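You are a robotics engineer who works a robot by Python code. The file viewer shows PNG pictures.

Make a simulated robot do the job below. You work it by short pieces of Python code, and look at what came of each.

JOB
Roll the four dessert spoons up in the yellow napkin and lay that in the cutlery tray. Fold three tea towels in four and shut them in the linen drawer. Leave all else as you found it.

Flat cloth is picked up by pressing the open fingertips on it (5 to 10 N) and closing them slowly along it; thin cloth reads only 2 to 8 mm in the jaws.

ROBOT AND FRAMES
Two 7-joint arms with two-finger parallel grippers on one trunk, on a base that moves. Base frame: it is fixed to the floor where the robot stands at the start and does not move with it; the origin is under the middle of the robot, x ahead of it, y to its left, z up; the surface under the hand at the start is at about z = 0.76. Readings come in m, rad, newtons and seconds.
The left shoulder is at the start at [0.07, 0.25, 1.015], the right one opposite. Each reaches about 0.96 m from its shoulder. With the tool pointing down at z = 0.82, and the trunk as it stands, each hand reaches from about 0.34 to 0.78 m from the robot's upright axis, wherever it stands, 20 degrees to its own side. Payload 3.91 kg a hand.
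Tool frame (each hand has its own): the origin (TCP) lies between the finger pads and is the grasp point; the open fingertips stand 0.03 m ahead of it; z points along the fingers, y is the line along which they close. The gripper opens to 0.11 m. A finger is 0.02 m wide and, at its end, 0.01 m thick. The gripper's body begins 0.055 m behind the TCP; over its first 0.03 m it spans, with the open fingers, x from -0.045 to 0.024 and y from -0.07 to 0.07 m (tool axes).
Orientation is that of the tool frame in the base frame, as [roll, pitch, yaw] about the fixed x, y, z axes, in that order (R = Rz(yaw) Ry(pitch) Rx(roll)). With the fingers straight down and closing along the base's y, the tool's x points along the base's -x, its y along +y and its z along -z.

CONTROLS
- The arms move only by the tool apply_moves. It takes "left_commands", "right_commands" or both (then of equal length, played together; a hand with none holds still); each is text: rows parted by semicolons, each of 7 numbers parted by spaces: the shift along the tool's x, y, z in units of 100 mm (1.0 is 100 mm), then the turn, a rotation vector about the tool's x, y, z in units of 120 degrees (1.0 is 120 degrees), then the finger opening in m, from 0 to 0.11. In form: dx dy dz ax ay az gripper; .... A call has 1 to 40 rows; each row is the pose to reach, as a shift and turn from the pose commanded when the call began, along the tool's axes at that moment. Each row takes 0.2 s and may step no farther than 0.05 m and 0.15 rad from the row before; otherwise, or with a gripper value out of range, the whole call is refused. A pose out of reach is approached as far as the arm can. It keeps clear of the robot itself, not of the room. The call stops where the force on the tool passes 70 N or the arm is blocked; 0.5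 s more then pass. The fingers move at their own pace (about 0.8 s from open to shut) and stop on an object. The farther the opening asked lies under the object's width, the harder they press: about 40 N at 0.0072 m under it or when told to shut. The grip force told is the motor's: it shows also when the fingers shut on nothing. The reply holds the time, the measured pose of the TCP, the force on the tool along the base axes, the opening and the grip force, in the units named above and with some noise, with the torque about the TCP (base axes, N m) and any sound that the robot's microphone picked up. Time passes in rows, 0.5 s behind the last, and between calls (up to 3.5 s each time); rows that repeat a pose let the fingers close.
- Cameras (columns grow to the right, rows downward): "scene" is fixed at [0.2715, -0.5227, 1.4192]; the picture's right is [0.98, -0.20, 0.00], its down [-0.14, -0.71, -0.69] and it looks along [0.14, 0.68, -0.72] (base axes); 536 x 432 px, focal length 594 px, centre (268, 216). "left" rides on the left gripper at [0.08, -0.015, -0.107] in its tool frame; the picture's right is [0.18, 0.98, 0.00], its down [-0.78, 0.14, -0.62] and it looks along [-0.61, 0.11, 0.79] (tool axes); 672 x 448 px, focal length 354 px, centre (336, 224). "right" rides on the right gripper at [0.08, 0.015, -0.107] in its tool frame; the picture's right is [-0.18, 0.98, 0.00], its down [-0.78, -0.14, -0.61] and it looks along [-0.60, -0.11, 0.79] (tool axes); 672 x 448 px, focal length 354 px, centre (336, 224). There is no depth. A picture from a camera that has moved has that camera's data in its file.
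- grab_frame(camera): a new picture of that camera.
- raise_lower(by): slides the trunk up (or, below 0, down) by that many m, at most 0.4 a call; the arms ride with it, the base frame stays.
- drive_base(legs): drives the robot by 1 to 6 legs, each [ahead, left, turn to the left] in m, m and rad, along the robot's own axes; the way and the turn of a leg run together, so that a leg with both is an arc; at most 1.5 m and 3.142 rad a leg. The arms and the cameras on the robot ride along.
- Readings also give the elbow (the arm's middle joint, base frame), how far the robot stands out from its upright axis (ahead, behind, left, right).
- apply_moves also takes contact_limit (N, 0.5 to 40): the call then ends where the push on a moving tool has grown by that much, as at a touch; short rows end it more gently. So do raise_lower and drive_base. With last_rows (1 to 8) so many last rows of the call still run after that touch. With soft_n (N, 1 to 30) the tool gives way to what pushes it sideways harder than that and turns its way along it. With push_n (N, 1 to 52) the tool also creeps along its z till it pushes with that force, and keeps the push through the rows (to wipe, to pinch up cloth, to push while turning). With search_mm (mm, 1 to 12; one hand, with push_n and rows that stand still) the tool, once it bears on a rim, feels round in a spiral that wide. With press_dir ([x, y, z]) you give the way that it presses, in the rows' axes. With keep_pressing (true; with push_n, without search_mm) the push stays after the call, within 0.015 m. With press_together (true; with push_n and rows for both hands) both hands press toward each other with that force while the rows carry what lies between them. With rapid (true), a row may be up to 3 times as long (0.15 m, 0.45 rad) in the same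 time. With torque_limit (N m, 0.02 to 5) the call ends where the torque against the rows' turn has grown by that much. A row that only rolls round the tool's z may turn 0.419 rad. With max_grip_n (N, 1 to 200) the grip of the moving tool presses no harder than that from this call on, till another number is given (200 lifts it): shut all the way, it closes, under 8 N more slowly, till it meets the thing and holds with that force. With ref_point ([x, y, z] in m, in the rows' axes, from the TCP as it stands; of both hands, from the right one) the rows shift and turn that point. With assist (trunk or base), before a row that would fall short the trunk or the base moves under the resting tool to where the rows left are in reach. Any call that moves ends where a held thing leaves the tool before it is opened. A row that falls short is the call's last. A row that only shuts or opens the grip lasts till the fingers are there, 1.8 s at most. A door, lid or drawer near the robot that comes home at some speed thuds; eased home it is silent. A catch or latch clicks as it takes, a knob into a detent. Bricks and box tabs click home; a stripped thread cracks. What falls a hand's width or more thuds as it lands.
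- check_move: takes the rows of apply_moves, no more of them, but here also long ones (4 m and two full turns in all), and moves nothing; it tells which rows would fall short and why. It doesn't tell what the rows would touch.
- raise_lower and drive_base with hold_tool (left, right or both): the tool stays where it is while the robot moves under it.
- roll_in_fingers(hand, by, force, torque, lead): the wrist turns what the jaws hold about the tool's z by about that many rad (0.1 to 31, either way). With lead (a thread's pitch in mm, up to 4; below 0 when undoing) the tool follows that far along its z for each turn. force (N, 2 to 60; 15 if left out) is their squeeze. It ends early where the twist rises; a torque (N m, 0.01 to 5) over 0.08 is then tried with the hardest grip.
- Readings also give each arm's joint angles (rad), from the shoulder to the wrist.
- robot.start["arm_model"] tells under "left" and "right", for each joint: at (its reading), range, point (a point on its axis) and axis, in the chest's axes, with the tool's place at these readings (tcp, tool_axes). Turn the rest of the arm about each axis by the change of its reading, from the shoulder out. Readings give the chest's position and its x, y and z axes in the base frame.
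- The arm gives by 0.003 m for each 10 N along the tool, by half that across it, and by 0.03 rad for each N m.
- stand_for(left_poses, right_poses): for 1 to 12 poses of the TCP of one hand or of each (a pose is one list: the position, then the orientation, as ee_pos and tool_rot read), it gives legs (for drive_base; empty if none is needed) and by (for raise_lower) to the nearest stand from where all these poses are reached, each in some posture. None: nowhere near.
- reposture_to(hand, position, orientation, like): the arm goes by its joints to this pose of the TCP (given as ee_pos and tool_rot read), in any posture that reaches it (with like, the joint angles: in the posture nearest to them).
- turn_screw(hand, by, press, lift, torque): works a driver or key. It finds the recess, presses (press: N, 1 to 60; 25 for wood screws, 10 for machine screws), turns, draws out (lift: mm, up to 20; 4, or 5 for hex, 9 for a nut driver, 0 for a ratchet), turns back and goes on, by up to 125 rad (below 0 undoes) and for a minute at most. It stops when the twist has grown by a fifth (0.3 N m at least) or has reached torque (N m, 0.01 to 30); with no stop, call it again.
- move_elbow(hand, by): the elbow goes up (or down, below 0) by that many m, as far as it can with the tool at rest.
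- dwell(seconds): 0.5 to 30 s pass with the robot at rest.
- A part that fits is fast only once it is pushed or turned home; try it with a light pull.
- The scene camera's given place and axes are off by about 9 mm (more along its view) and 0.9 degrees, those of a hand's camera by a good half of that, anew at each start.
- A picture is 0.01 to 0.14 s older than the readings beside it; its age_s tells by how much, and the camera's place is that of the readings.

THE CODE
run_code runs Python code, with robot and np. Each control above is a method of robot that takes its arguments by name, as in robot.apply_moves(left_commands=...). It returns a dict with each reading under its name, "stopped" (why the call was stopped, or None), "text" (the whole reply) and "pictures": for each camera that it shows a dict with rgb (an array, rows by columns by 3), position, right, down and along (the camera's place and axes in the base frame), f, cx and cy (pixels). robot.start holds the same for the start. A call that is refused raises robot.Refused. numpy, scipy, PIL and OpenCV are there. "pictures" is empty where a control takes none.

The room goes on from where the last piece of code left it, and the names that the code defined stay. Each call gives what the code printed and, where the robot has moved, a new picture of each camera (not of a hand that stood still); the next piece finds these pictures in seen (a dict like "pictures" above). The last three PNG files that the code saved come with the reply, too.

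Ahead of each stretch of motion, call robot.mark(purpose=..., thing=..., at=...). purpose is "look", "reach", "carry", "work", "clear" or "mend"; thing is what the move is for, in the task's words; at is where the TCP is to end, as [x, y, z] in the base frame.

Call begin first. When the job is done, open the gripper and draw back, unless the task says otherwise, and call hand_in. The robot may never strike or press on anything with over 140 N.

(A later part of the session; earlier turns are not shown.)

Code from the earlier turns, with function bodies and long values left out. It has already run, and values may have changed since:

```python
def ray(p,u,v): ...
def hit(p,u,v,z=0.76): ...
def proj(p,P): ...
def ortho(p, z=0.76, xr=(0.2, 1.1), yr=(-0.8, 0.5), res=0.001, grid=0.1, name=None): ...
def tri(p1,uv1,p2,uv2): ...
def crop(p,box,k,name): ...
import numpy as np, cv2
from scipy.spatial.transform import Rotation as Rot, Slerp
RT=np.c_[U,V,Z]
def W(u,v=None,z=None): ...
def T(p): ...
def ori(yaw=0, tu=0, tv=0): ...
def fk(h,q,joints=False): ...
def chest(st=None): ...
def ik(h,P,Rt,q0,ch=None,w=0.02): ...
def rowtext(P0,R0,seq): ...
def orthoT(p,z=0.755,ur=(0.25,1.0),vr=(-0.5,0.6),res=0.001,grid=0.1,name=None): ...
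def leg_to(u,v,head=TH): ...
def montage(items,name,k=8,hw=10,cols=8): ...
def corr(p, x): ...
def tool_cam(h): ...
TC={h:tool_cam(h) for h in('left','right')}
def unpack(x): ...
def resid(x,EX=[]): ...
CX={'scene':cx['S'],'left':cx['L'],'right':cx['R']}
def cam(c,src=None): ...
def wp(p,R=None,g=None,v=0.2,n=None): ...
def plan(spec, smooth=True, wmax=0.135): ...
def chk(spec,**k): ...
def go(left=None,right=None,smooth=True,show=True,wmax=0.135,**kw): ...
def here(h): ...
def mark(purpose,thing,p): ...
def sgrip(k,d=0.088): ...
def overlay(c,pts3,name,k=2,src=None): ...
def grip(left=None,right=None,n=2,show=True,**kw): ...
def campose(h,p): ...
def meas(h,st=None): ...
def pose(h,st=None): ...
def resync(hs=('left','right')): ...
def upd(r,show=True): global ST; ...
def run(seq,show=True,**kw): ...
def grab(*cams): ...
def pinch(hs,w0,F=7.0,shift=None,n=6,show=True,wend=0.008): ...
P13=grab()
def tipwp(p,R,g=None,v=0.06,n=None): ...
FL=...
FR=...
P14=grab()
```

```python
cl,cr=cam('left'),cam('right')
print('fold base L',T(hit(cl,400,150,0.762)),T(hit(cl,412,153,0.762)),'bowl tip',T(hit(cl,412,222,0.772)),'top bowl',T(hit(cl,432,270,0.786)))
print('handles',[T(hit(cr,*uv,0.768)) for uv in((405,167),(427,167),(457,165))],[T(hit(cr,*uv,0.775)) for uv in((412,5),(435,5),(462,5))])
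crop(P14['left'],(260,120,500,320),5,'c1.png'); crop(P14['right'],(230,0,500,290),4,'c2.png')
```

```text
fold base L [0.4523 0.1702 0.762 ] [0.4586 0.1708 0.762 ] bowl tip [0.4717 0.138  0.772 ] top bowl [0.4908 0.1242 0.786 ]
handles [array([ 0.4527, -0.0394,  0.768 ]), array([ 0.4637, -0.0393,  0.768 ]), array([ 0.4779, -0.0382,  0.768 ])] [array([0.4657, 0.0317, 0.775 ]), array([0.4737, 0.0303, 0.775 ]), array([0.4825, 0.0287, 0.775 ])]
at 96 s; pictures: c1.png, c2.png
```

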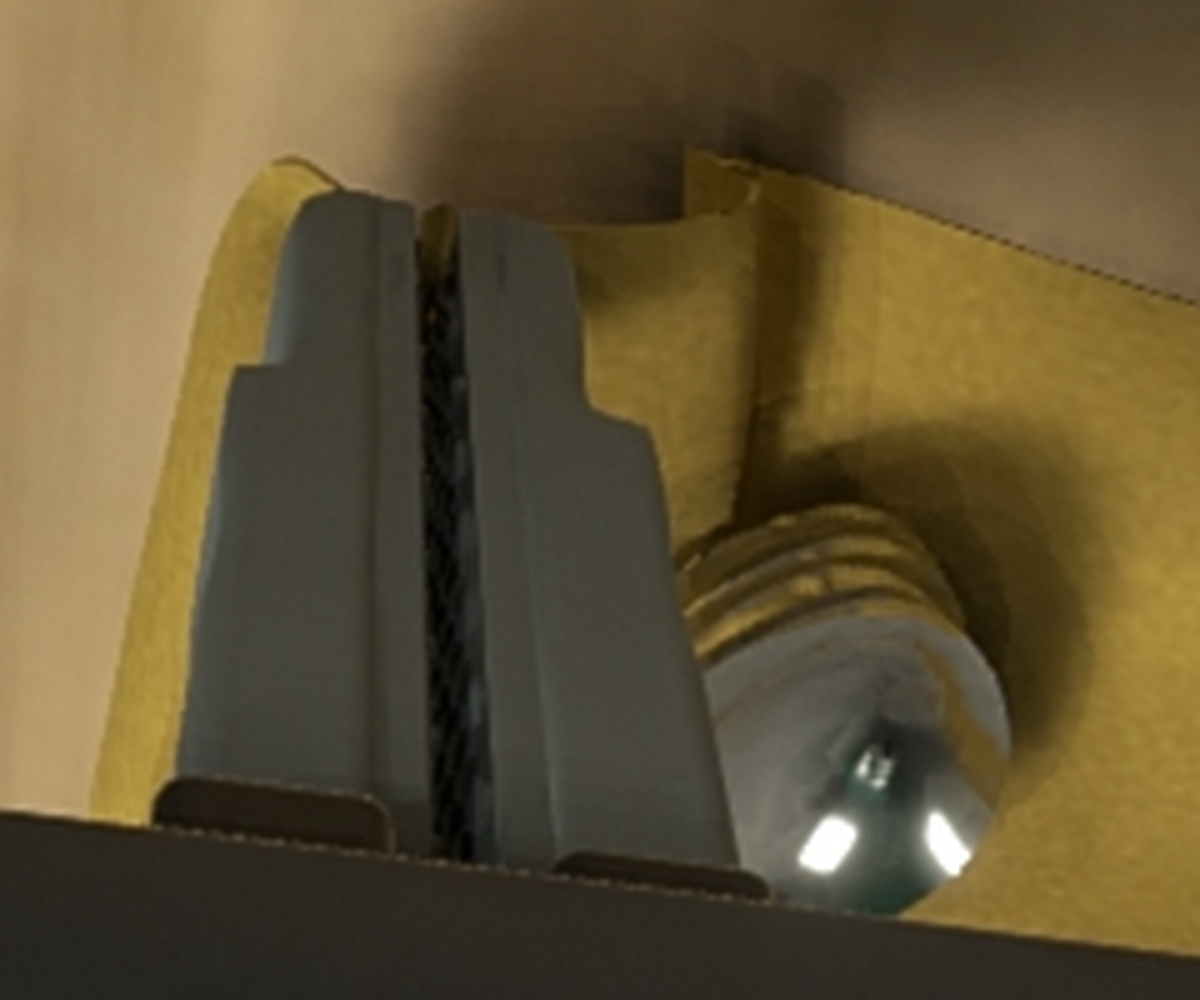

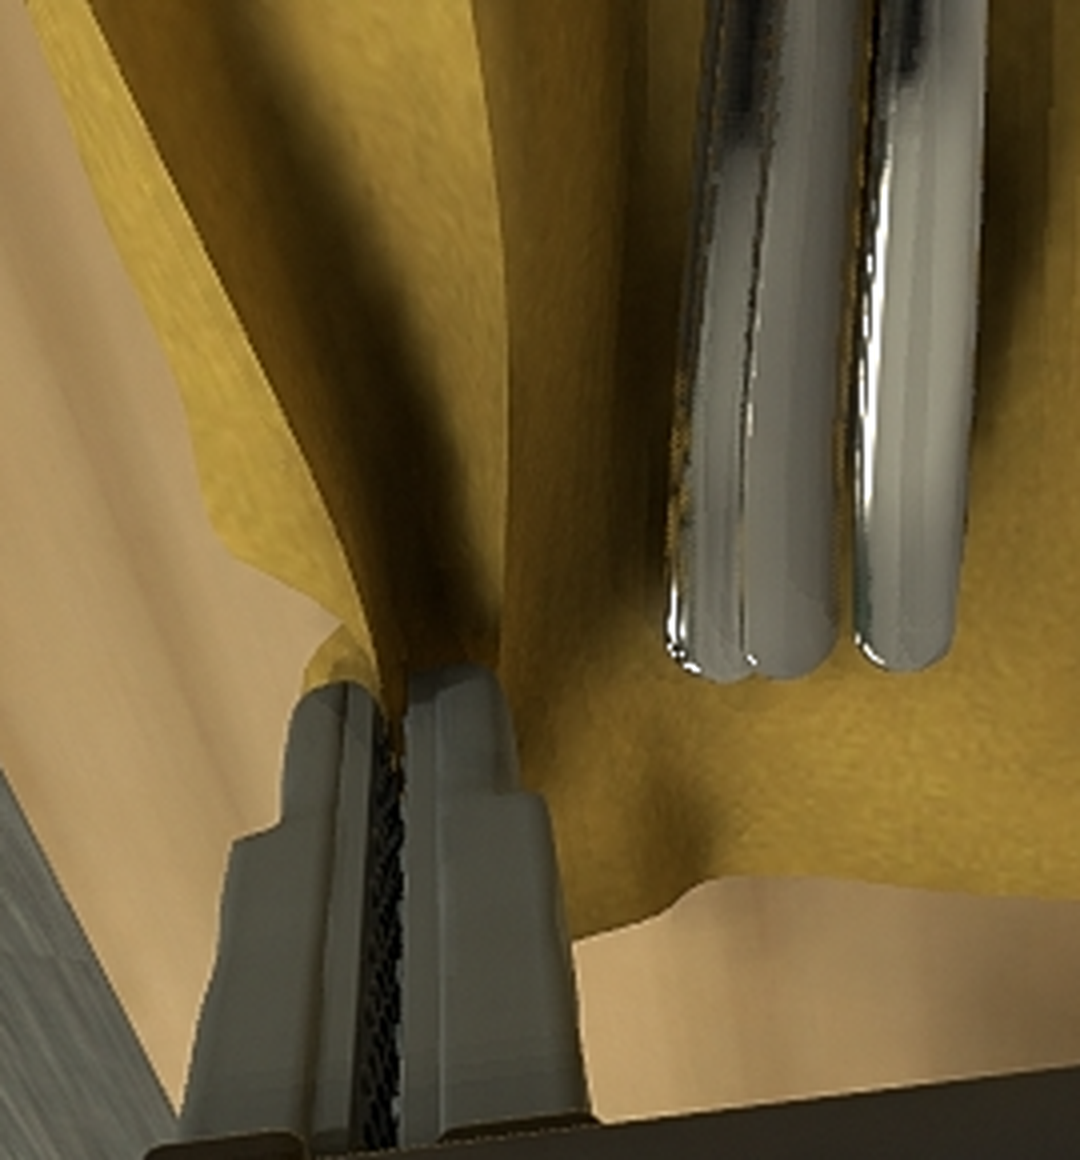

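```python
FL2=[tipwp([0.468,0.168,0.812],ori(-90,-35)),tipwp([0.495,0.169,0.806],ori(-90,-44)),tipwp([0.513,0.17,0.796],ori(-90,-48))]
FR2=[tipwp([0.452,-0.033,0.802],ori(-93,-35)),tipwp([0.478,-0.035,0.797],ori(-93,-44)),tipwp([0.497,-0.036,0.787],ori(-93,-48))]
chk({'left':FL2,'right':FR2})
mark('work','roll the yellow napkin over the spoons',FL2[-1]['p'])
r=go(left=FL2,right=FR2,wmax=0.07)
P15=grab()
crop(P15['left'],(230,100,500,320),5,'c1.png'); crop(P15['right'],(180,0,500,290),4,'c2.png')
```

```text
8 rows: every row is in reach
L uvz [0.5341 0.1703 0.8167] zdir [-0.75 -0.   -0.66] yaw -90 w 0.0022 gf 39.1 F [-0.6 -3.5  0.5] q [ 1.15  0.28 -1.59  0.94  1.85 -1.88 -0.87]
R uvz [ 0.5206 -0.0338  0.8064] zdir [-0.74  0.   -0.67] yaw -92 w 0.0023 gf 35.1 F [-0.9  3.5 -0.2] q [ 1.11  0.19 -1.54  0.91 -1.34  1.87 -0.75]
at 98 s; pictures: scene, right, left, c1.png, c2.png
```

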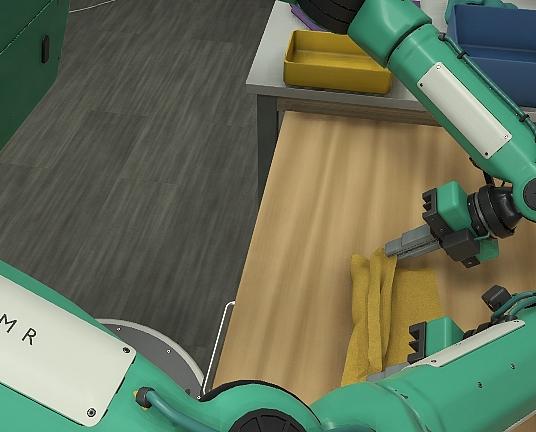

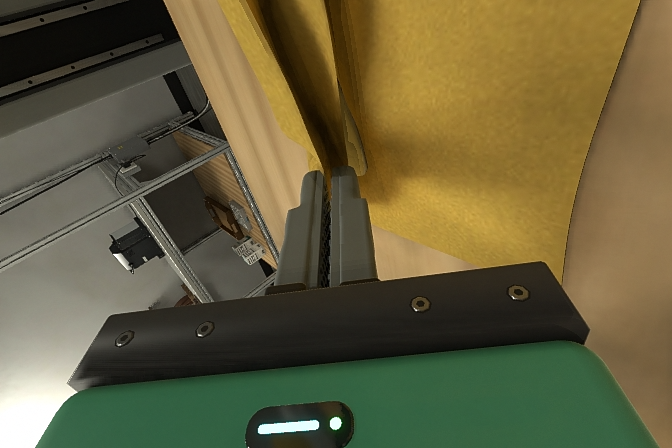

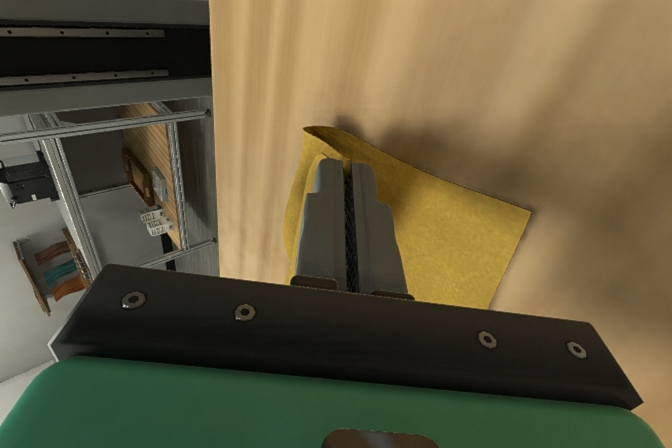

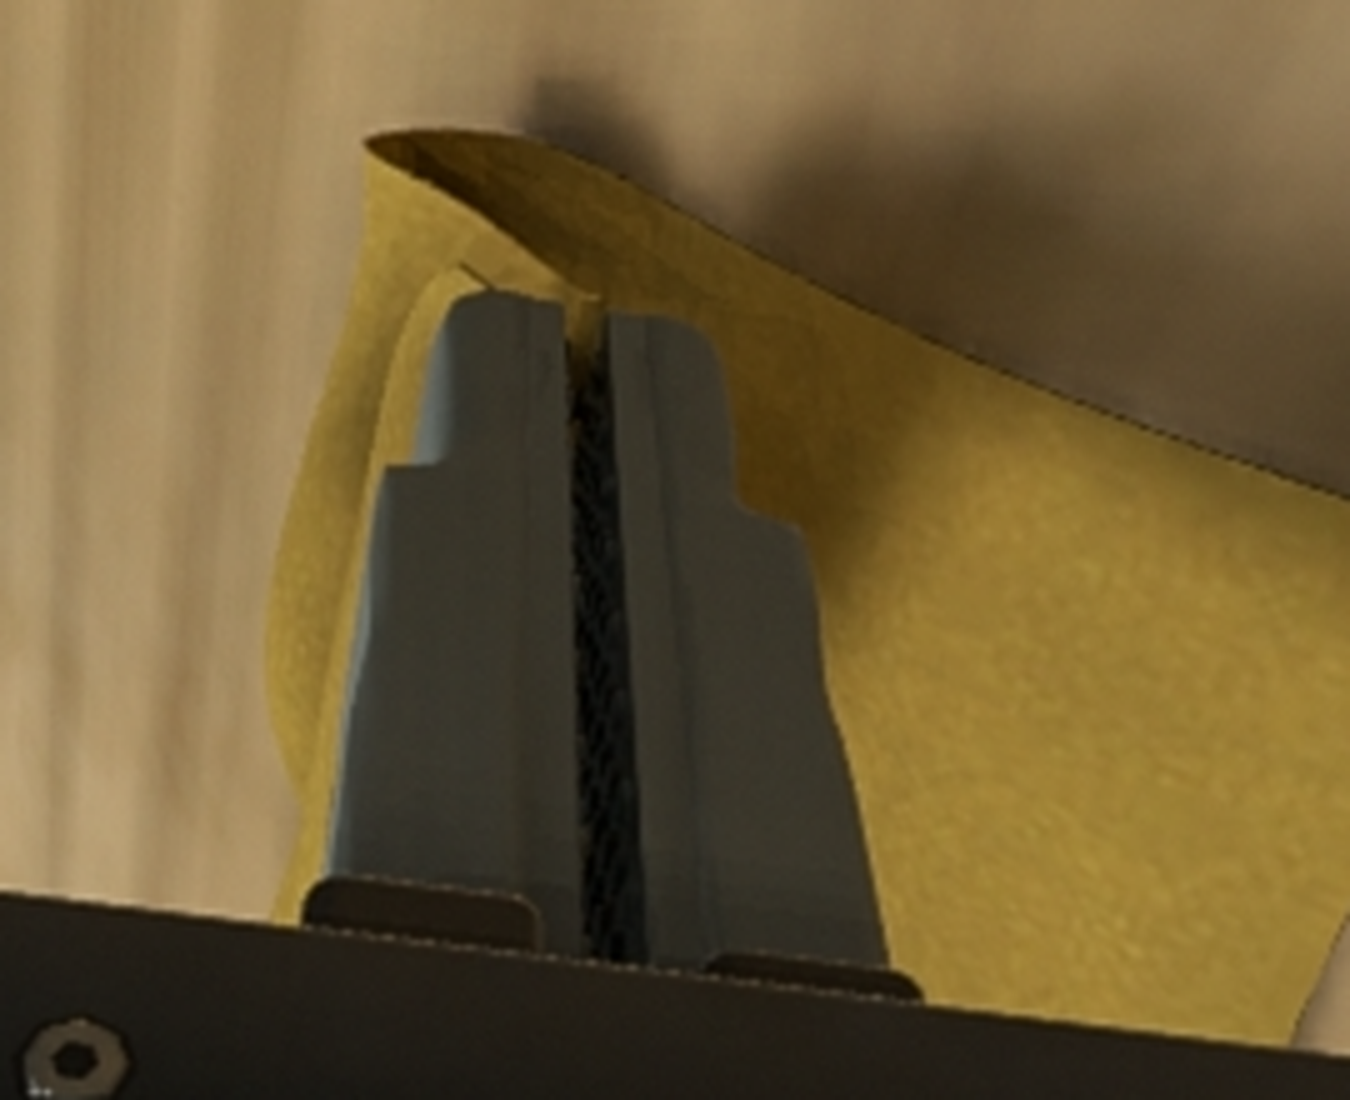

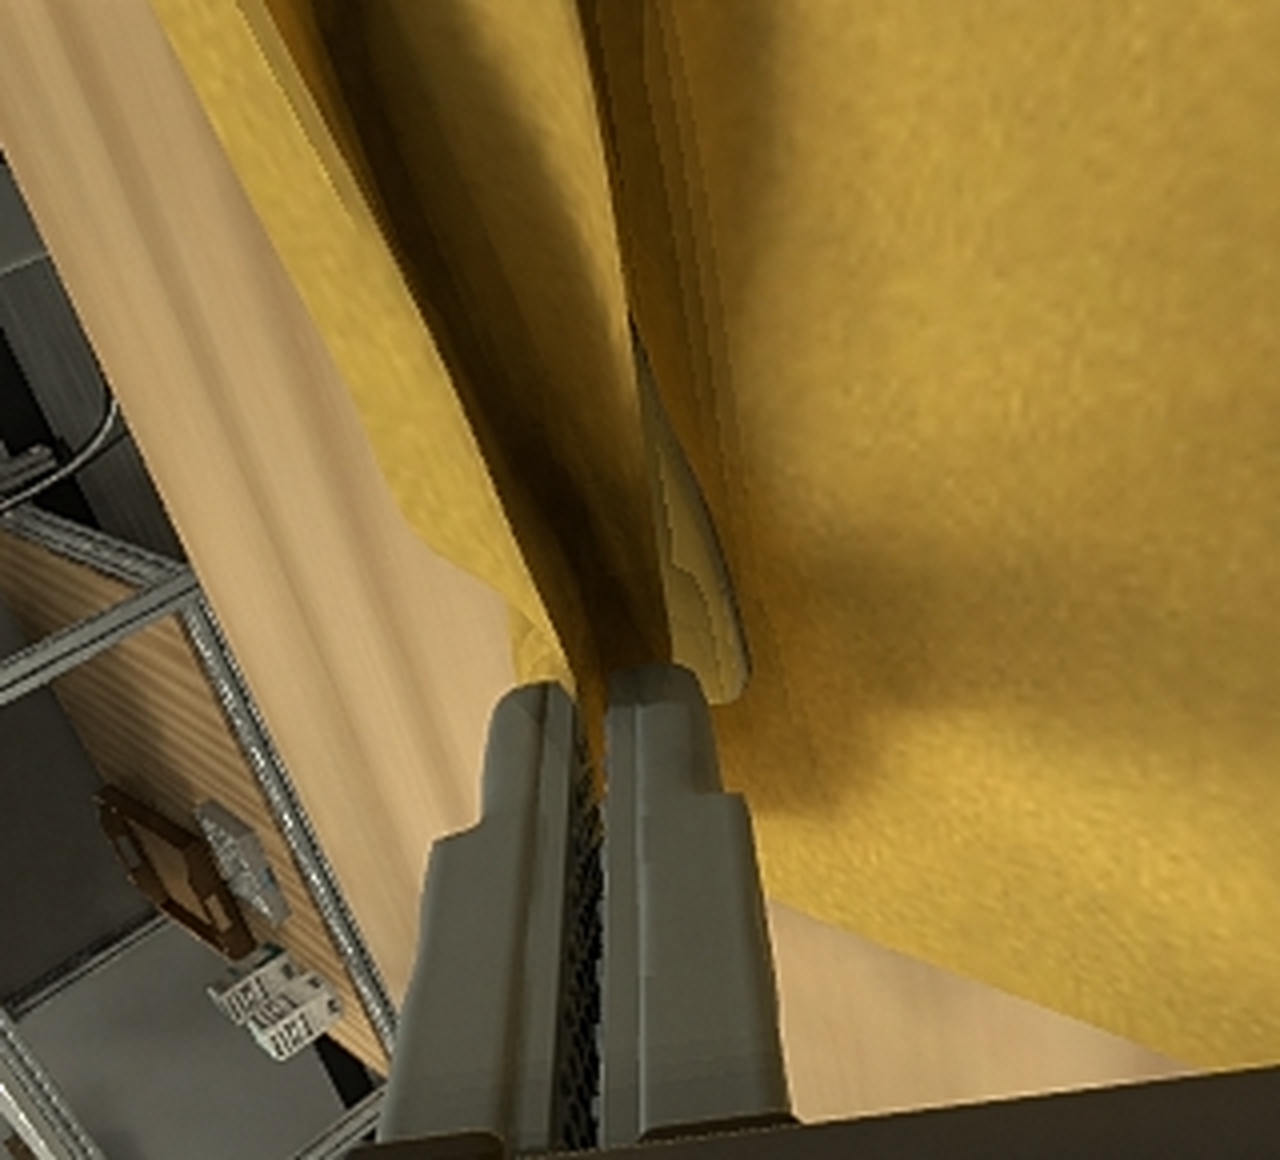

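```python
crop(P15['scene'],(320,220,480,420),6,'c1.png')
orthoT(cam('scene'),z=0.775,ur=(0.38,0.65),vr=(-0.1,0.22),res=0.0003,grid=0.02,name='c2.png')
cl,cr=cam('left'),cam('right')
print('far-left corner',T(hit(cl,531,211,0.761)),'fold L',T(hit(cl,303,128,0.775)),'far edge R',T(hit(cr,640,0,0.761)),T(hit(cr,565,260,0.761)),'handle',T(hit(cr,362,175,0.766)))
```

```text
far-left corner [0.5772 0.1845 0.761 ] fold L [0.4557 0.166  0.775 ] far edge R [0.5945 0.0275 0.761 ] [ 0.591  -0.0526  0.761 ] handle [ 0.4967 -0.0405  0.766 ]
at 98 s; pictures: c1.png, c2.png
```

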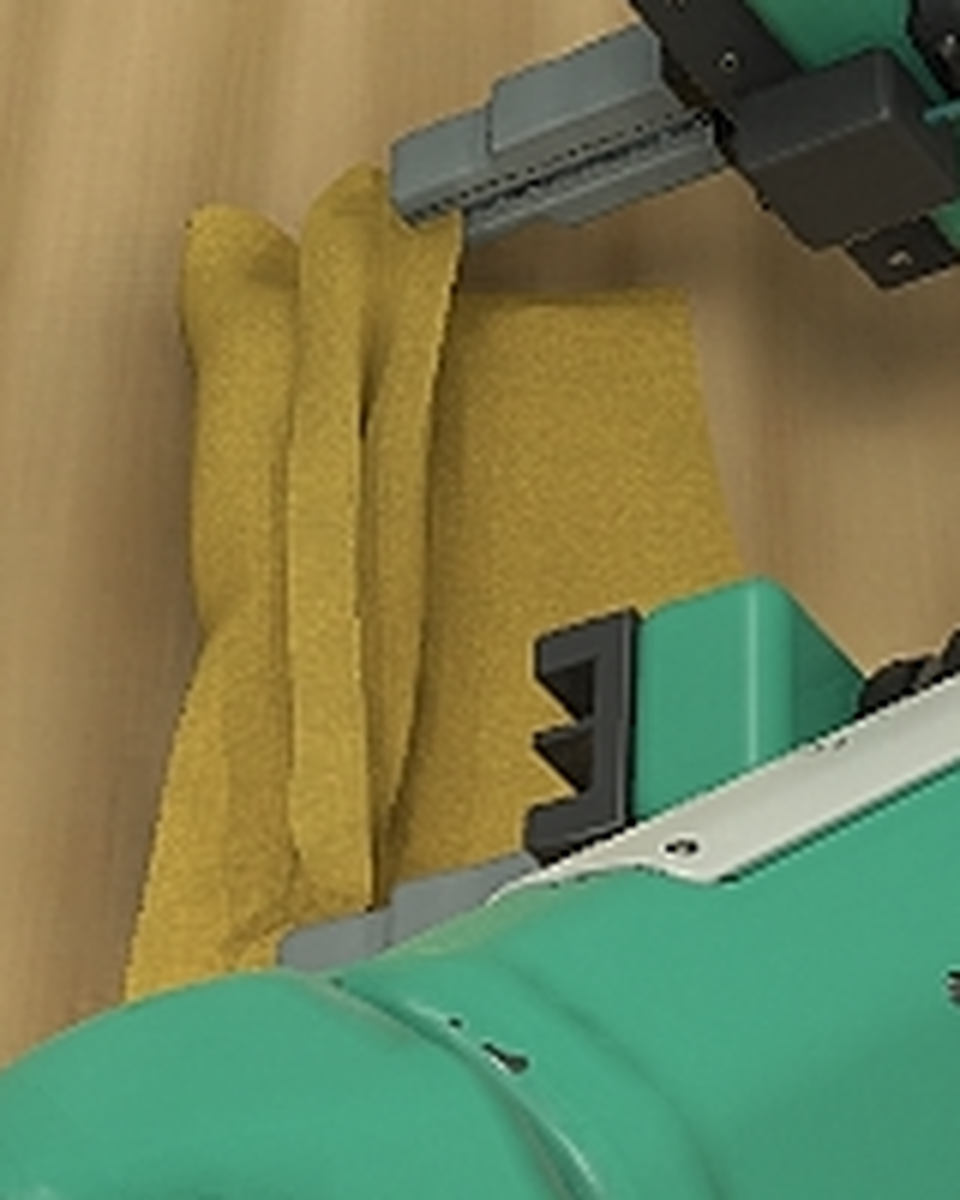

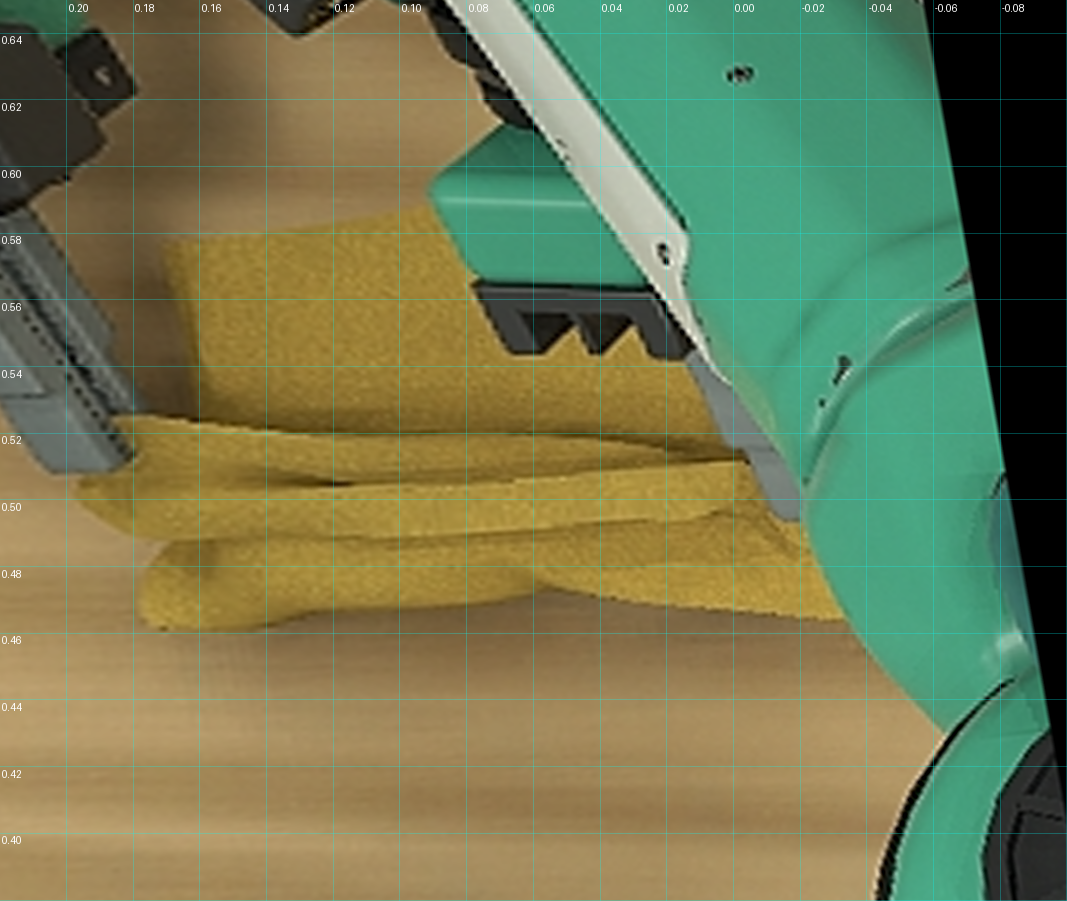

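```python
FL3=[tipwp([0.522,0.168,0.787],ori(-90,-44),v=0.03),tipwp([0.524,0.167,0.779],ori(-90,-40),v=0.03)]
FR3=[tipwp([0.508,-0.034,0.781],ori(-92,-44),v=0.03),tipwp([0.511,-0.033,0.775],ori(-92,-40),v=0.03)]
mark('work','tuck the napkin edge behind the spoons',FL3[-1]['p'])
r=go(left=FL3,right=FR3,wmax=0.05)
P16=grab()
mark('clear','yellow napkin',[0.56,0.17,0.86])
r=go(left=[tipwp([0.524,0.167,0.784],ori(-90,-40),0.016,n=3),tipwp([0.545,0.17,0.808],ori(-90,-38),0.022,v=0.06),tipwp([0.53,0.17,0.85],ori(-90,-15),0.04,v=0.12)],
     right=[tipwp([0.511,-0.033,0.78],ori(-92,-40),0.016,n=3),tipwp([0.532,-0.036,0.804],ori(-92,-38),0.022,v=0.06),tipwp([0.52,-0.04,0.85],ori(-92,-15),0.04,v=0.12)])
P17=grab()
crop(P16['scene'],(320,220,480,420),6,'c3.png')
crop(P17['left'],(200,0,560,320),4,'c1.png'); crop(P17['right'],(180,0,540,290),4,'c2.png')
```

```text
L uvz [0.5427 0.167  0.8026] zdir [-0.65  0.   -0.76] yaw -90 w 0.0022 gf 39.0 F [0.9 0.  0.4] q [ 1.15  0.3  -1.59  1.    1.77 -1.76 -0.86]
R uvz [ 0.5301 -0.0338  0.7955] zdir [-0.64  0.   -0.77] yaw -92 w 0.0023 gf 34.8 F [-0.2  0.   0.1] q [ 1.12  0.22 -1.54  0.99 -1.42  1.76 -0.75]
L uvz [0.5371 0.1727 0.8777] zdir [-0.26 -0.   -0.97] yaw -90 w 0.0401 gf 0.1 F [0.  0.  0.1] q [ 1.28  0.53 -1.59  1.54  1.55 -1.54 -0.56]
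R uvz [ 0.5265 -0.041   0.879 ] zdir [-0.26  0.   -0.97] yaw -92 w 0.0399 gf 0.1 F [0.2 0.4 0.2] q [ 1.24  0.43 -1.54  1.52 -1.63  1.57 -0.45]
at 102 s; pictures: scene, right, left, c3.png, c1.png, c2.png
```

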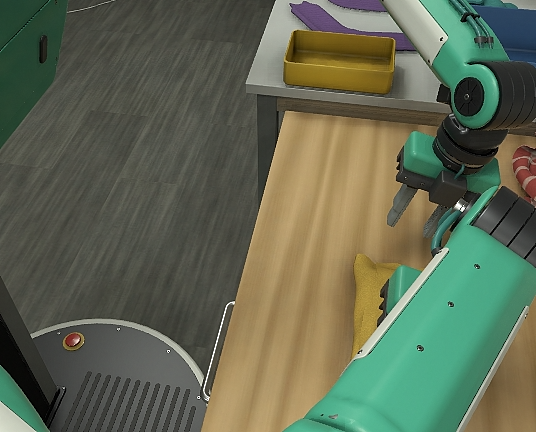

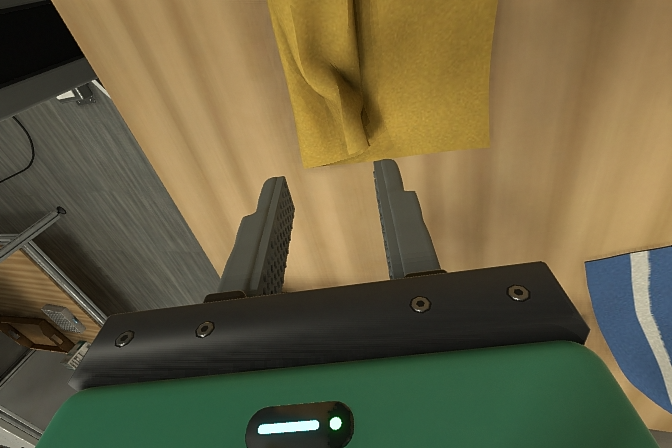

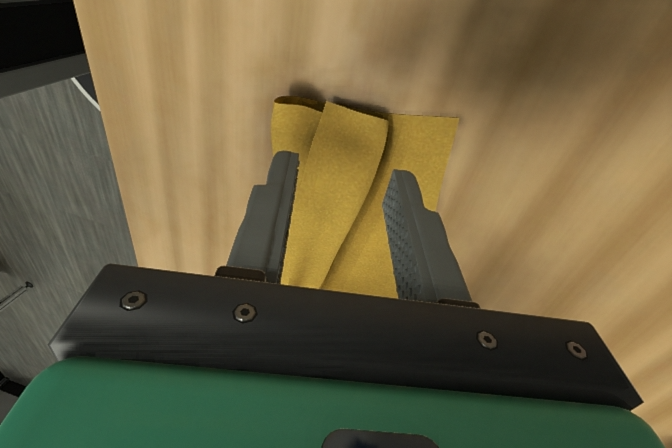

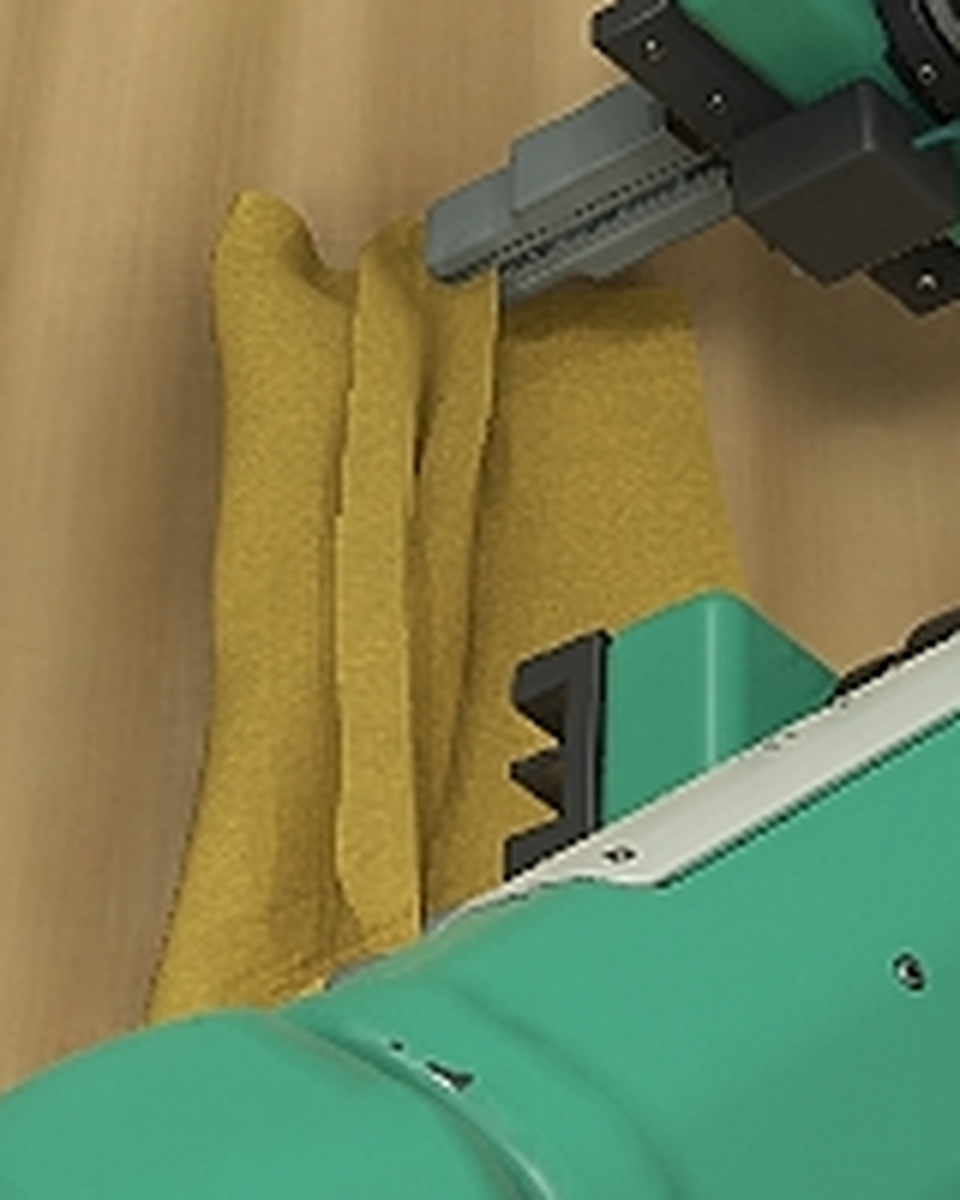

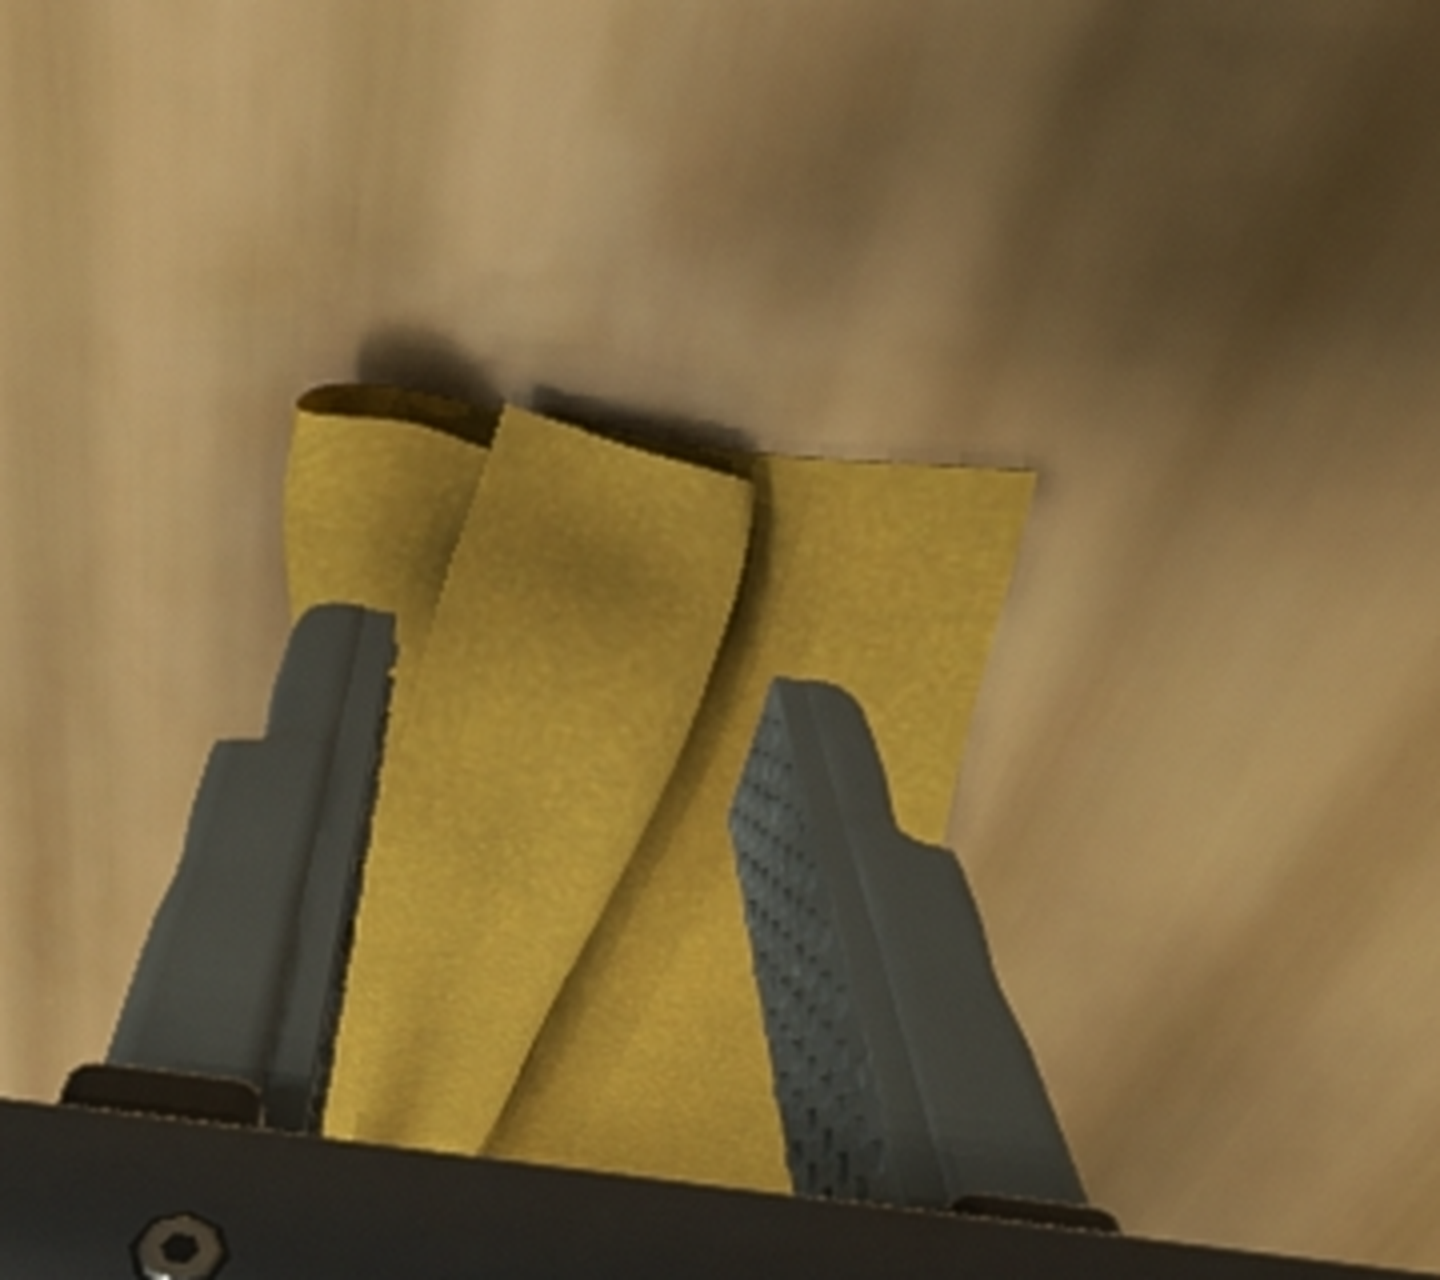

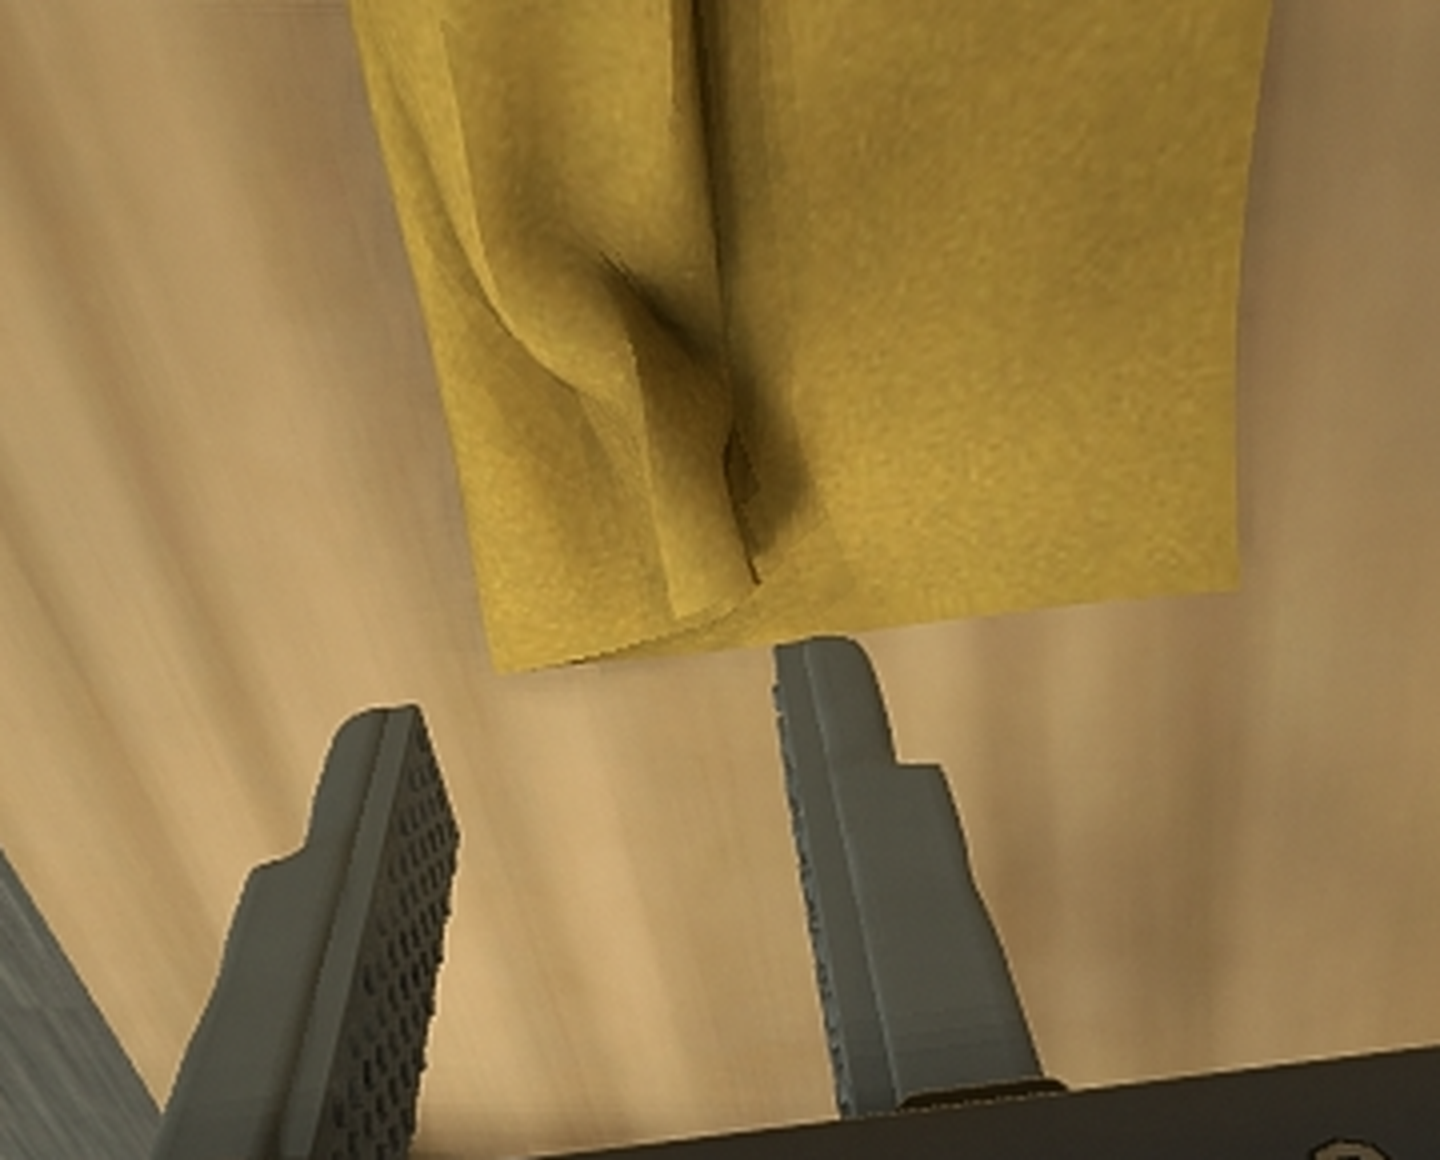

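```python
for c,n in(('left','c1.png'),('right','c2.png')): orthoT(cam(c),z=0.772,ur=(0.42,0.64),vr=(-0.1,0.22),res=0.0003,grid=0.02,name=n)
cl,cr=cam('left'),cam('right'); so=cam('scene')
print(tri(cl,(274,101),so,(357,254.5)))
print([T(hit(cl,*uv,0.761)) for uv in((459,118),(391,113))],[T(hit(cr,*uv,0.761)) for uv in((490,147),(497,0))])
```

```text
(array([ 0.4985, -0.0129,  0.7831]), np.float64(3.38800407443933e-05))
[array([0.5787, 0.1829, 0.761 ]), array([0.5382, 0.1749, 0.761 ])] [array([ 0.5925, -0.0748,  0.761 ]), array([0.5925, 0.0072, 0.761 ])]
at 102 s; pictures: c1.png, c2.png
```

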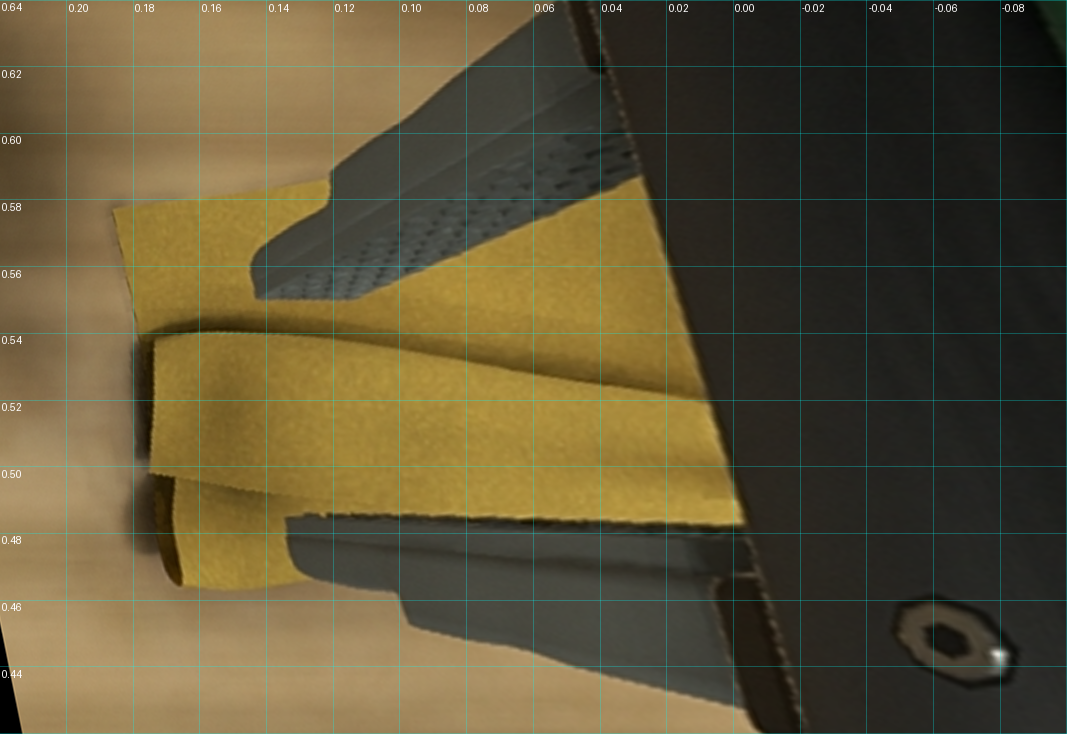

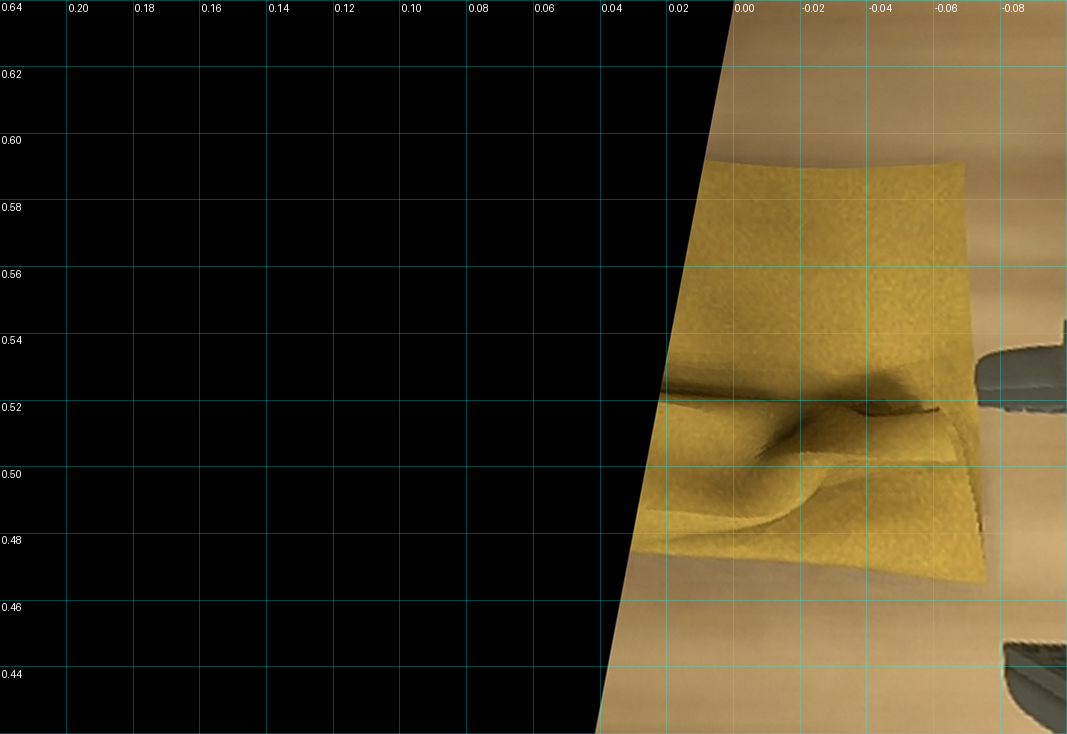

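```python
def oril(tu,lean,yaw=-90):
    R0=Rot.from_euler('z',np.radians(yaw)).as_matrix()@np.diag([-1.,1,-1])
    return RT@Rot.from_rotvec(np.radians([0,-tu,0])).as_matrix()@Rot.from_rotvec(np.radians([lean,0,0])).as_matrix()@R0
LL,LR=-15,6
for uu in(0.46,0.42,0.38):
  for t in(-65,-75):
    print(uu,t,end=' ')
    chk({'left':[tipwp([0.5,0.115,0.77],oril(0,LL),0.06,v=0.2),tipwp([uu,0.115,0.795],oril(t,LL),v=0.2)],'right':[tipwp([0.495,-0.022,0.77],oril(0,LR),0.06,v=0.2),tipwp([uu,-0.022,0.795],oril(t,LR),v=0.2)]})
# gripper body corners in tool frame
for h,uvs in(('left',((105,264),(590,322),(50,345),(643,403))),('right',((110,314),(541,262),(68,384),(590,332)))):
    c=corr(TC[h],CX[h])
    for uv in uvs:
        d=ray(c,*uv); print(h,c['position']+d*(0.0238-c['position'][0])/d[0])
```

```text
0.46 -65 12 rows: every row is in reach
0.46 -75 13 rows: every row is in reach
0.42 -65 12 rows: every row is in reach
0.42 -75 13 rows: every row is in reach
0.38 -65 12 rows: every row is in reach
0.38 -75 13 rows: every row is in reach
left [ 0.0238 -0.0533 -0.0556]
left [ 0.0238  0.0528 -0.0548]
left [ 0.0238 -0.0527 -0.0734]
left [ 0.0238  0.0526 -0.0732]
right [ 0.0238 -0.053  -0.0548]
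right [ 0.0238  0.0525 -0.0553]
right [ 0.0238 -0.0525 -0.0734]
right [ 0.0238  0.053  -0.0736]
at 102 s; pictures: scene
```

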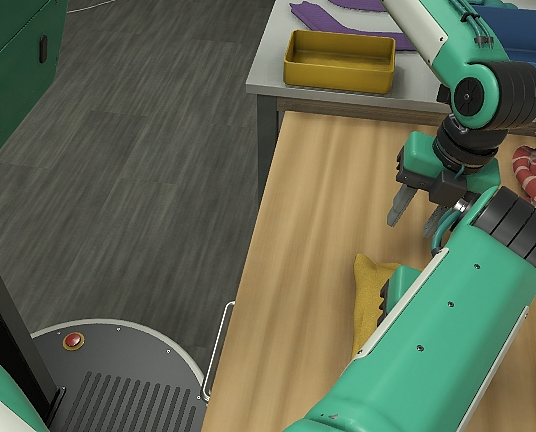

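```python
VL,VR=0.114,-0.020
mark('reach','napkin bundle with the spoons',[0.503,VL+0.008,0.796])
r=go(left=[tipwp([0.503,VL,0.812],oril(0,LL),0.086,v=0.12),tipwp([0.503,VL,0.7675],v=0.08,R=oril(0,LL))],
     right=[tipwp([0.496,VR,0.812],oril(0,LR),0.07,v=0.12),tipwp([0.496,VR,0.766],v=0.08,R=oril(0,LR))])
P18=grab()
```

```text
L uvz [0.5016 0.1227 0.7963] zdir [-0.   -0.26 -0.97] yaw -90 w 0.0856 gf 0.0 F [0.1 0.5 1.4] q [ 1.09  0.59 -1.6   1.71  1.23 -1.1  -0.43]
R uvz [ 0.495  -0.0229  0.7934] zdir [ 0.    0.1  -0.99] yaw -90 w 0.0695 gf 0.0 F [ 0.4  0.4 -0.2] q [ 1.11  0.49 -1.62  1.68 -1.99  1.26 -0.33]
at 104 s; pictures: scene, right, left
```

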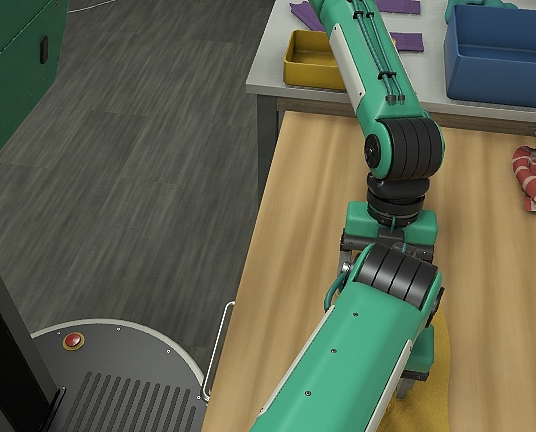

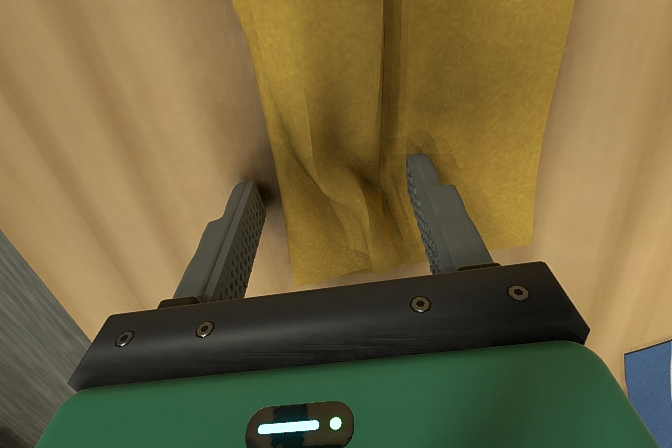

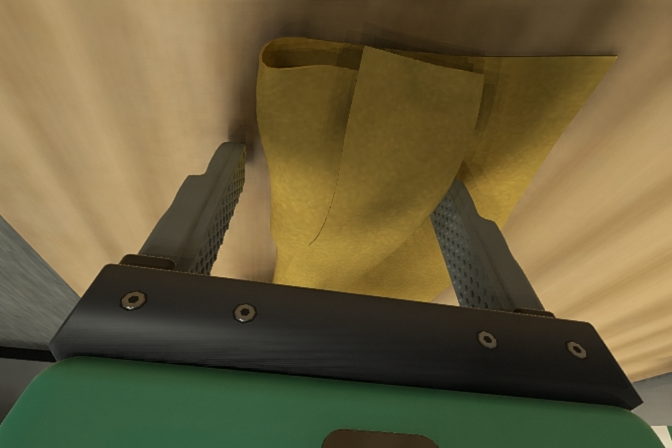

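```python
mark('work','squeeze the bundle for rolling',[0.495,VL+0.008,0.797])
r=go(left=[tipwp([0.496,VL,0.7685],oril(0,LL),0.04,n=6),tipwp([0.496,VL,0.7685],oril(0,LL),0.0,n=2),None],
     right=[tipwp([0.493,VR,0.7675],oril(0,LR),0.02,n=6),tipwp([0.493,VR,0.7675],oril(0,LR),0.0,n=2),None],max_grip_n=12,smooth=False)
P19=grab()
crop(P19['left'],(200,0,640,320),3,'c1.png'); crop(P19['right'],(180,0,600,300),3,'c2.png')
```

```text
L uvz [0.4951 0.121  0.7961] zdir [-0.   -0.26 -0.97] yaw -90 w 0.0444 gf 12.9 F [ 0.1  0.6 -0.3] q [ 1.09  0.59 -1.6   1.72  1.23 -1.1  -0.41]
R uvz [ 0.4923 -0.0238  0.8003] zdir [ 0.01  0.11 -0.99] yaw -90 w 0.0132 gf 9.7 F [-1.1  0.3  5.4] q [ 1.11  0.5  -1.61  1.7  -1.99  1.27 -0.32]
at 108 s; pictures: scene, right, left, c1.png, c2.png
```

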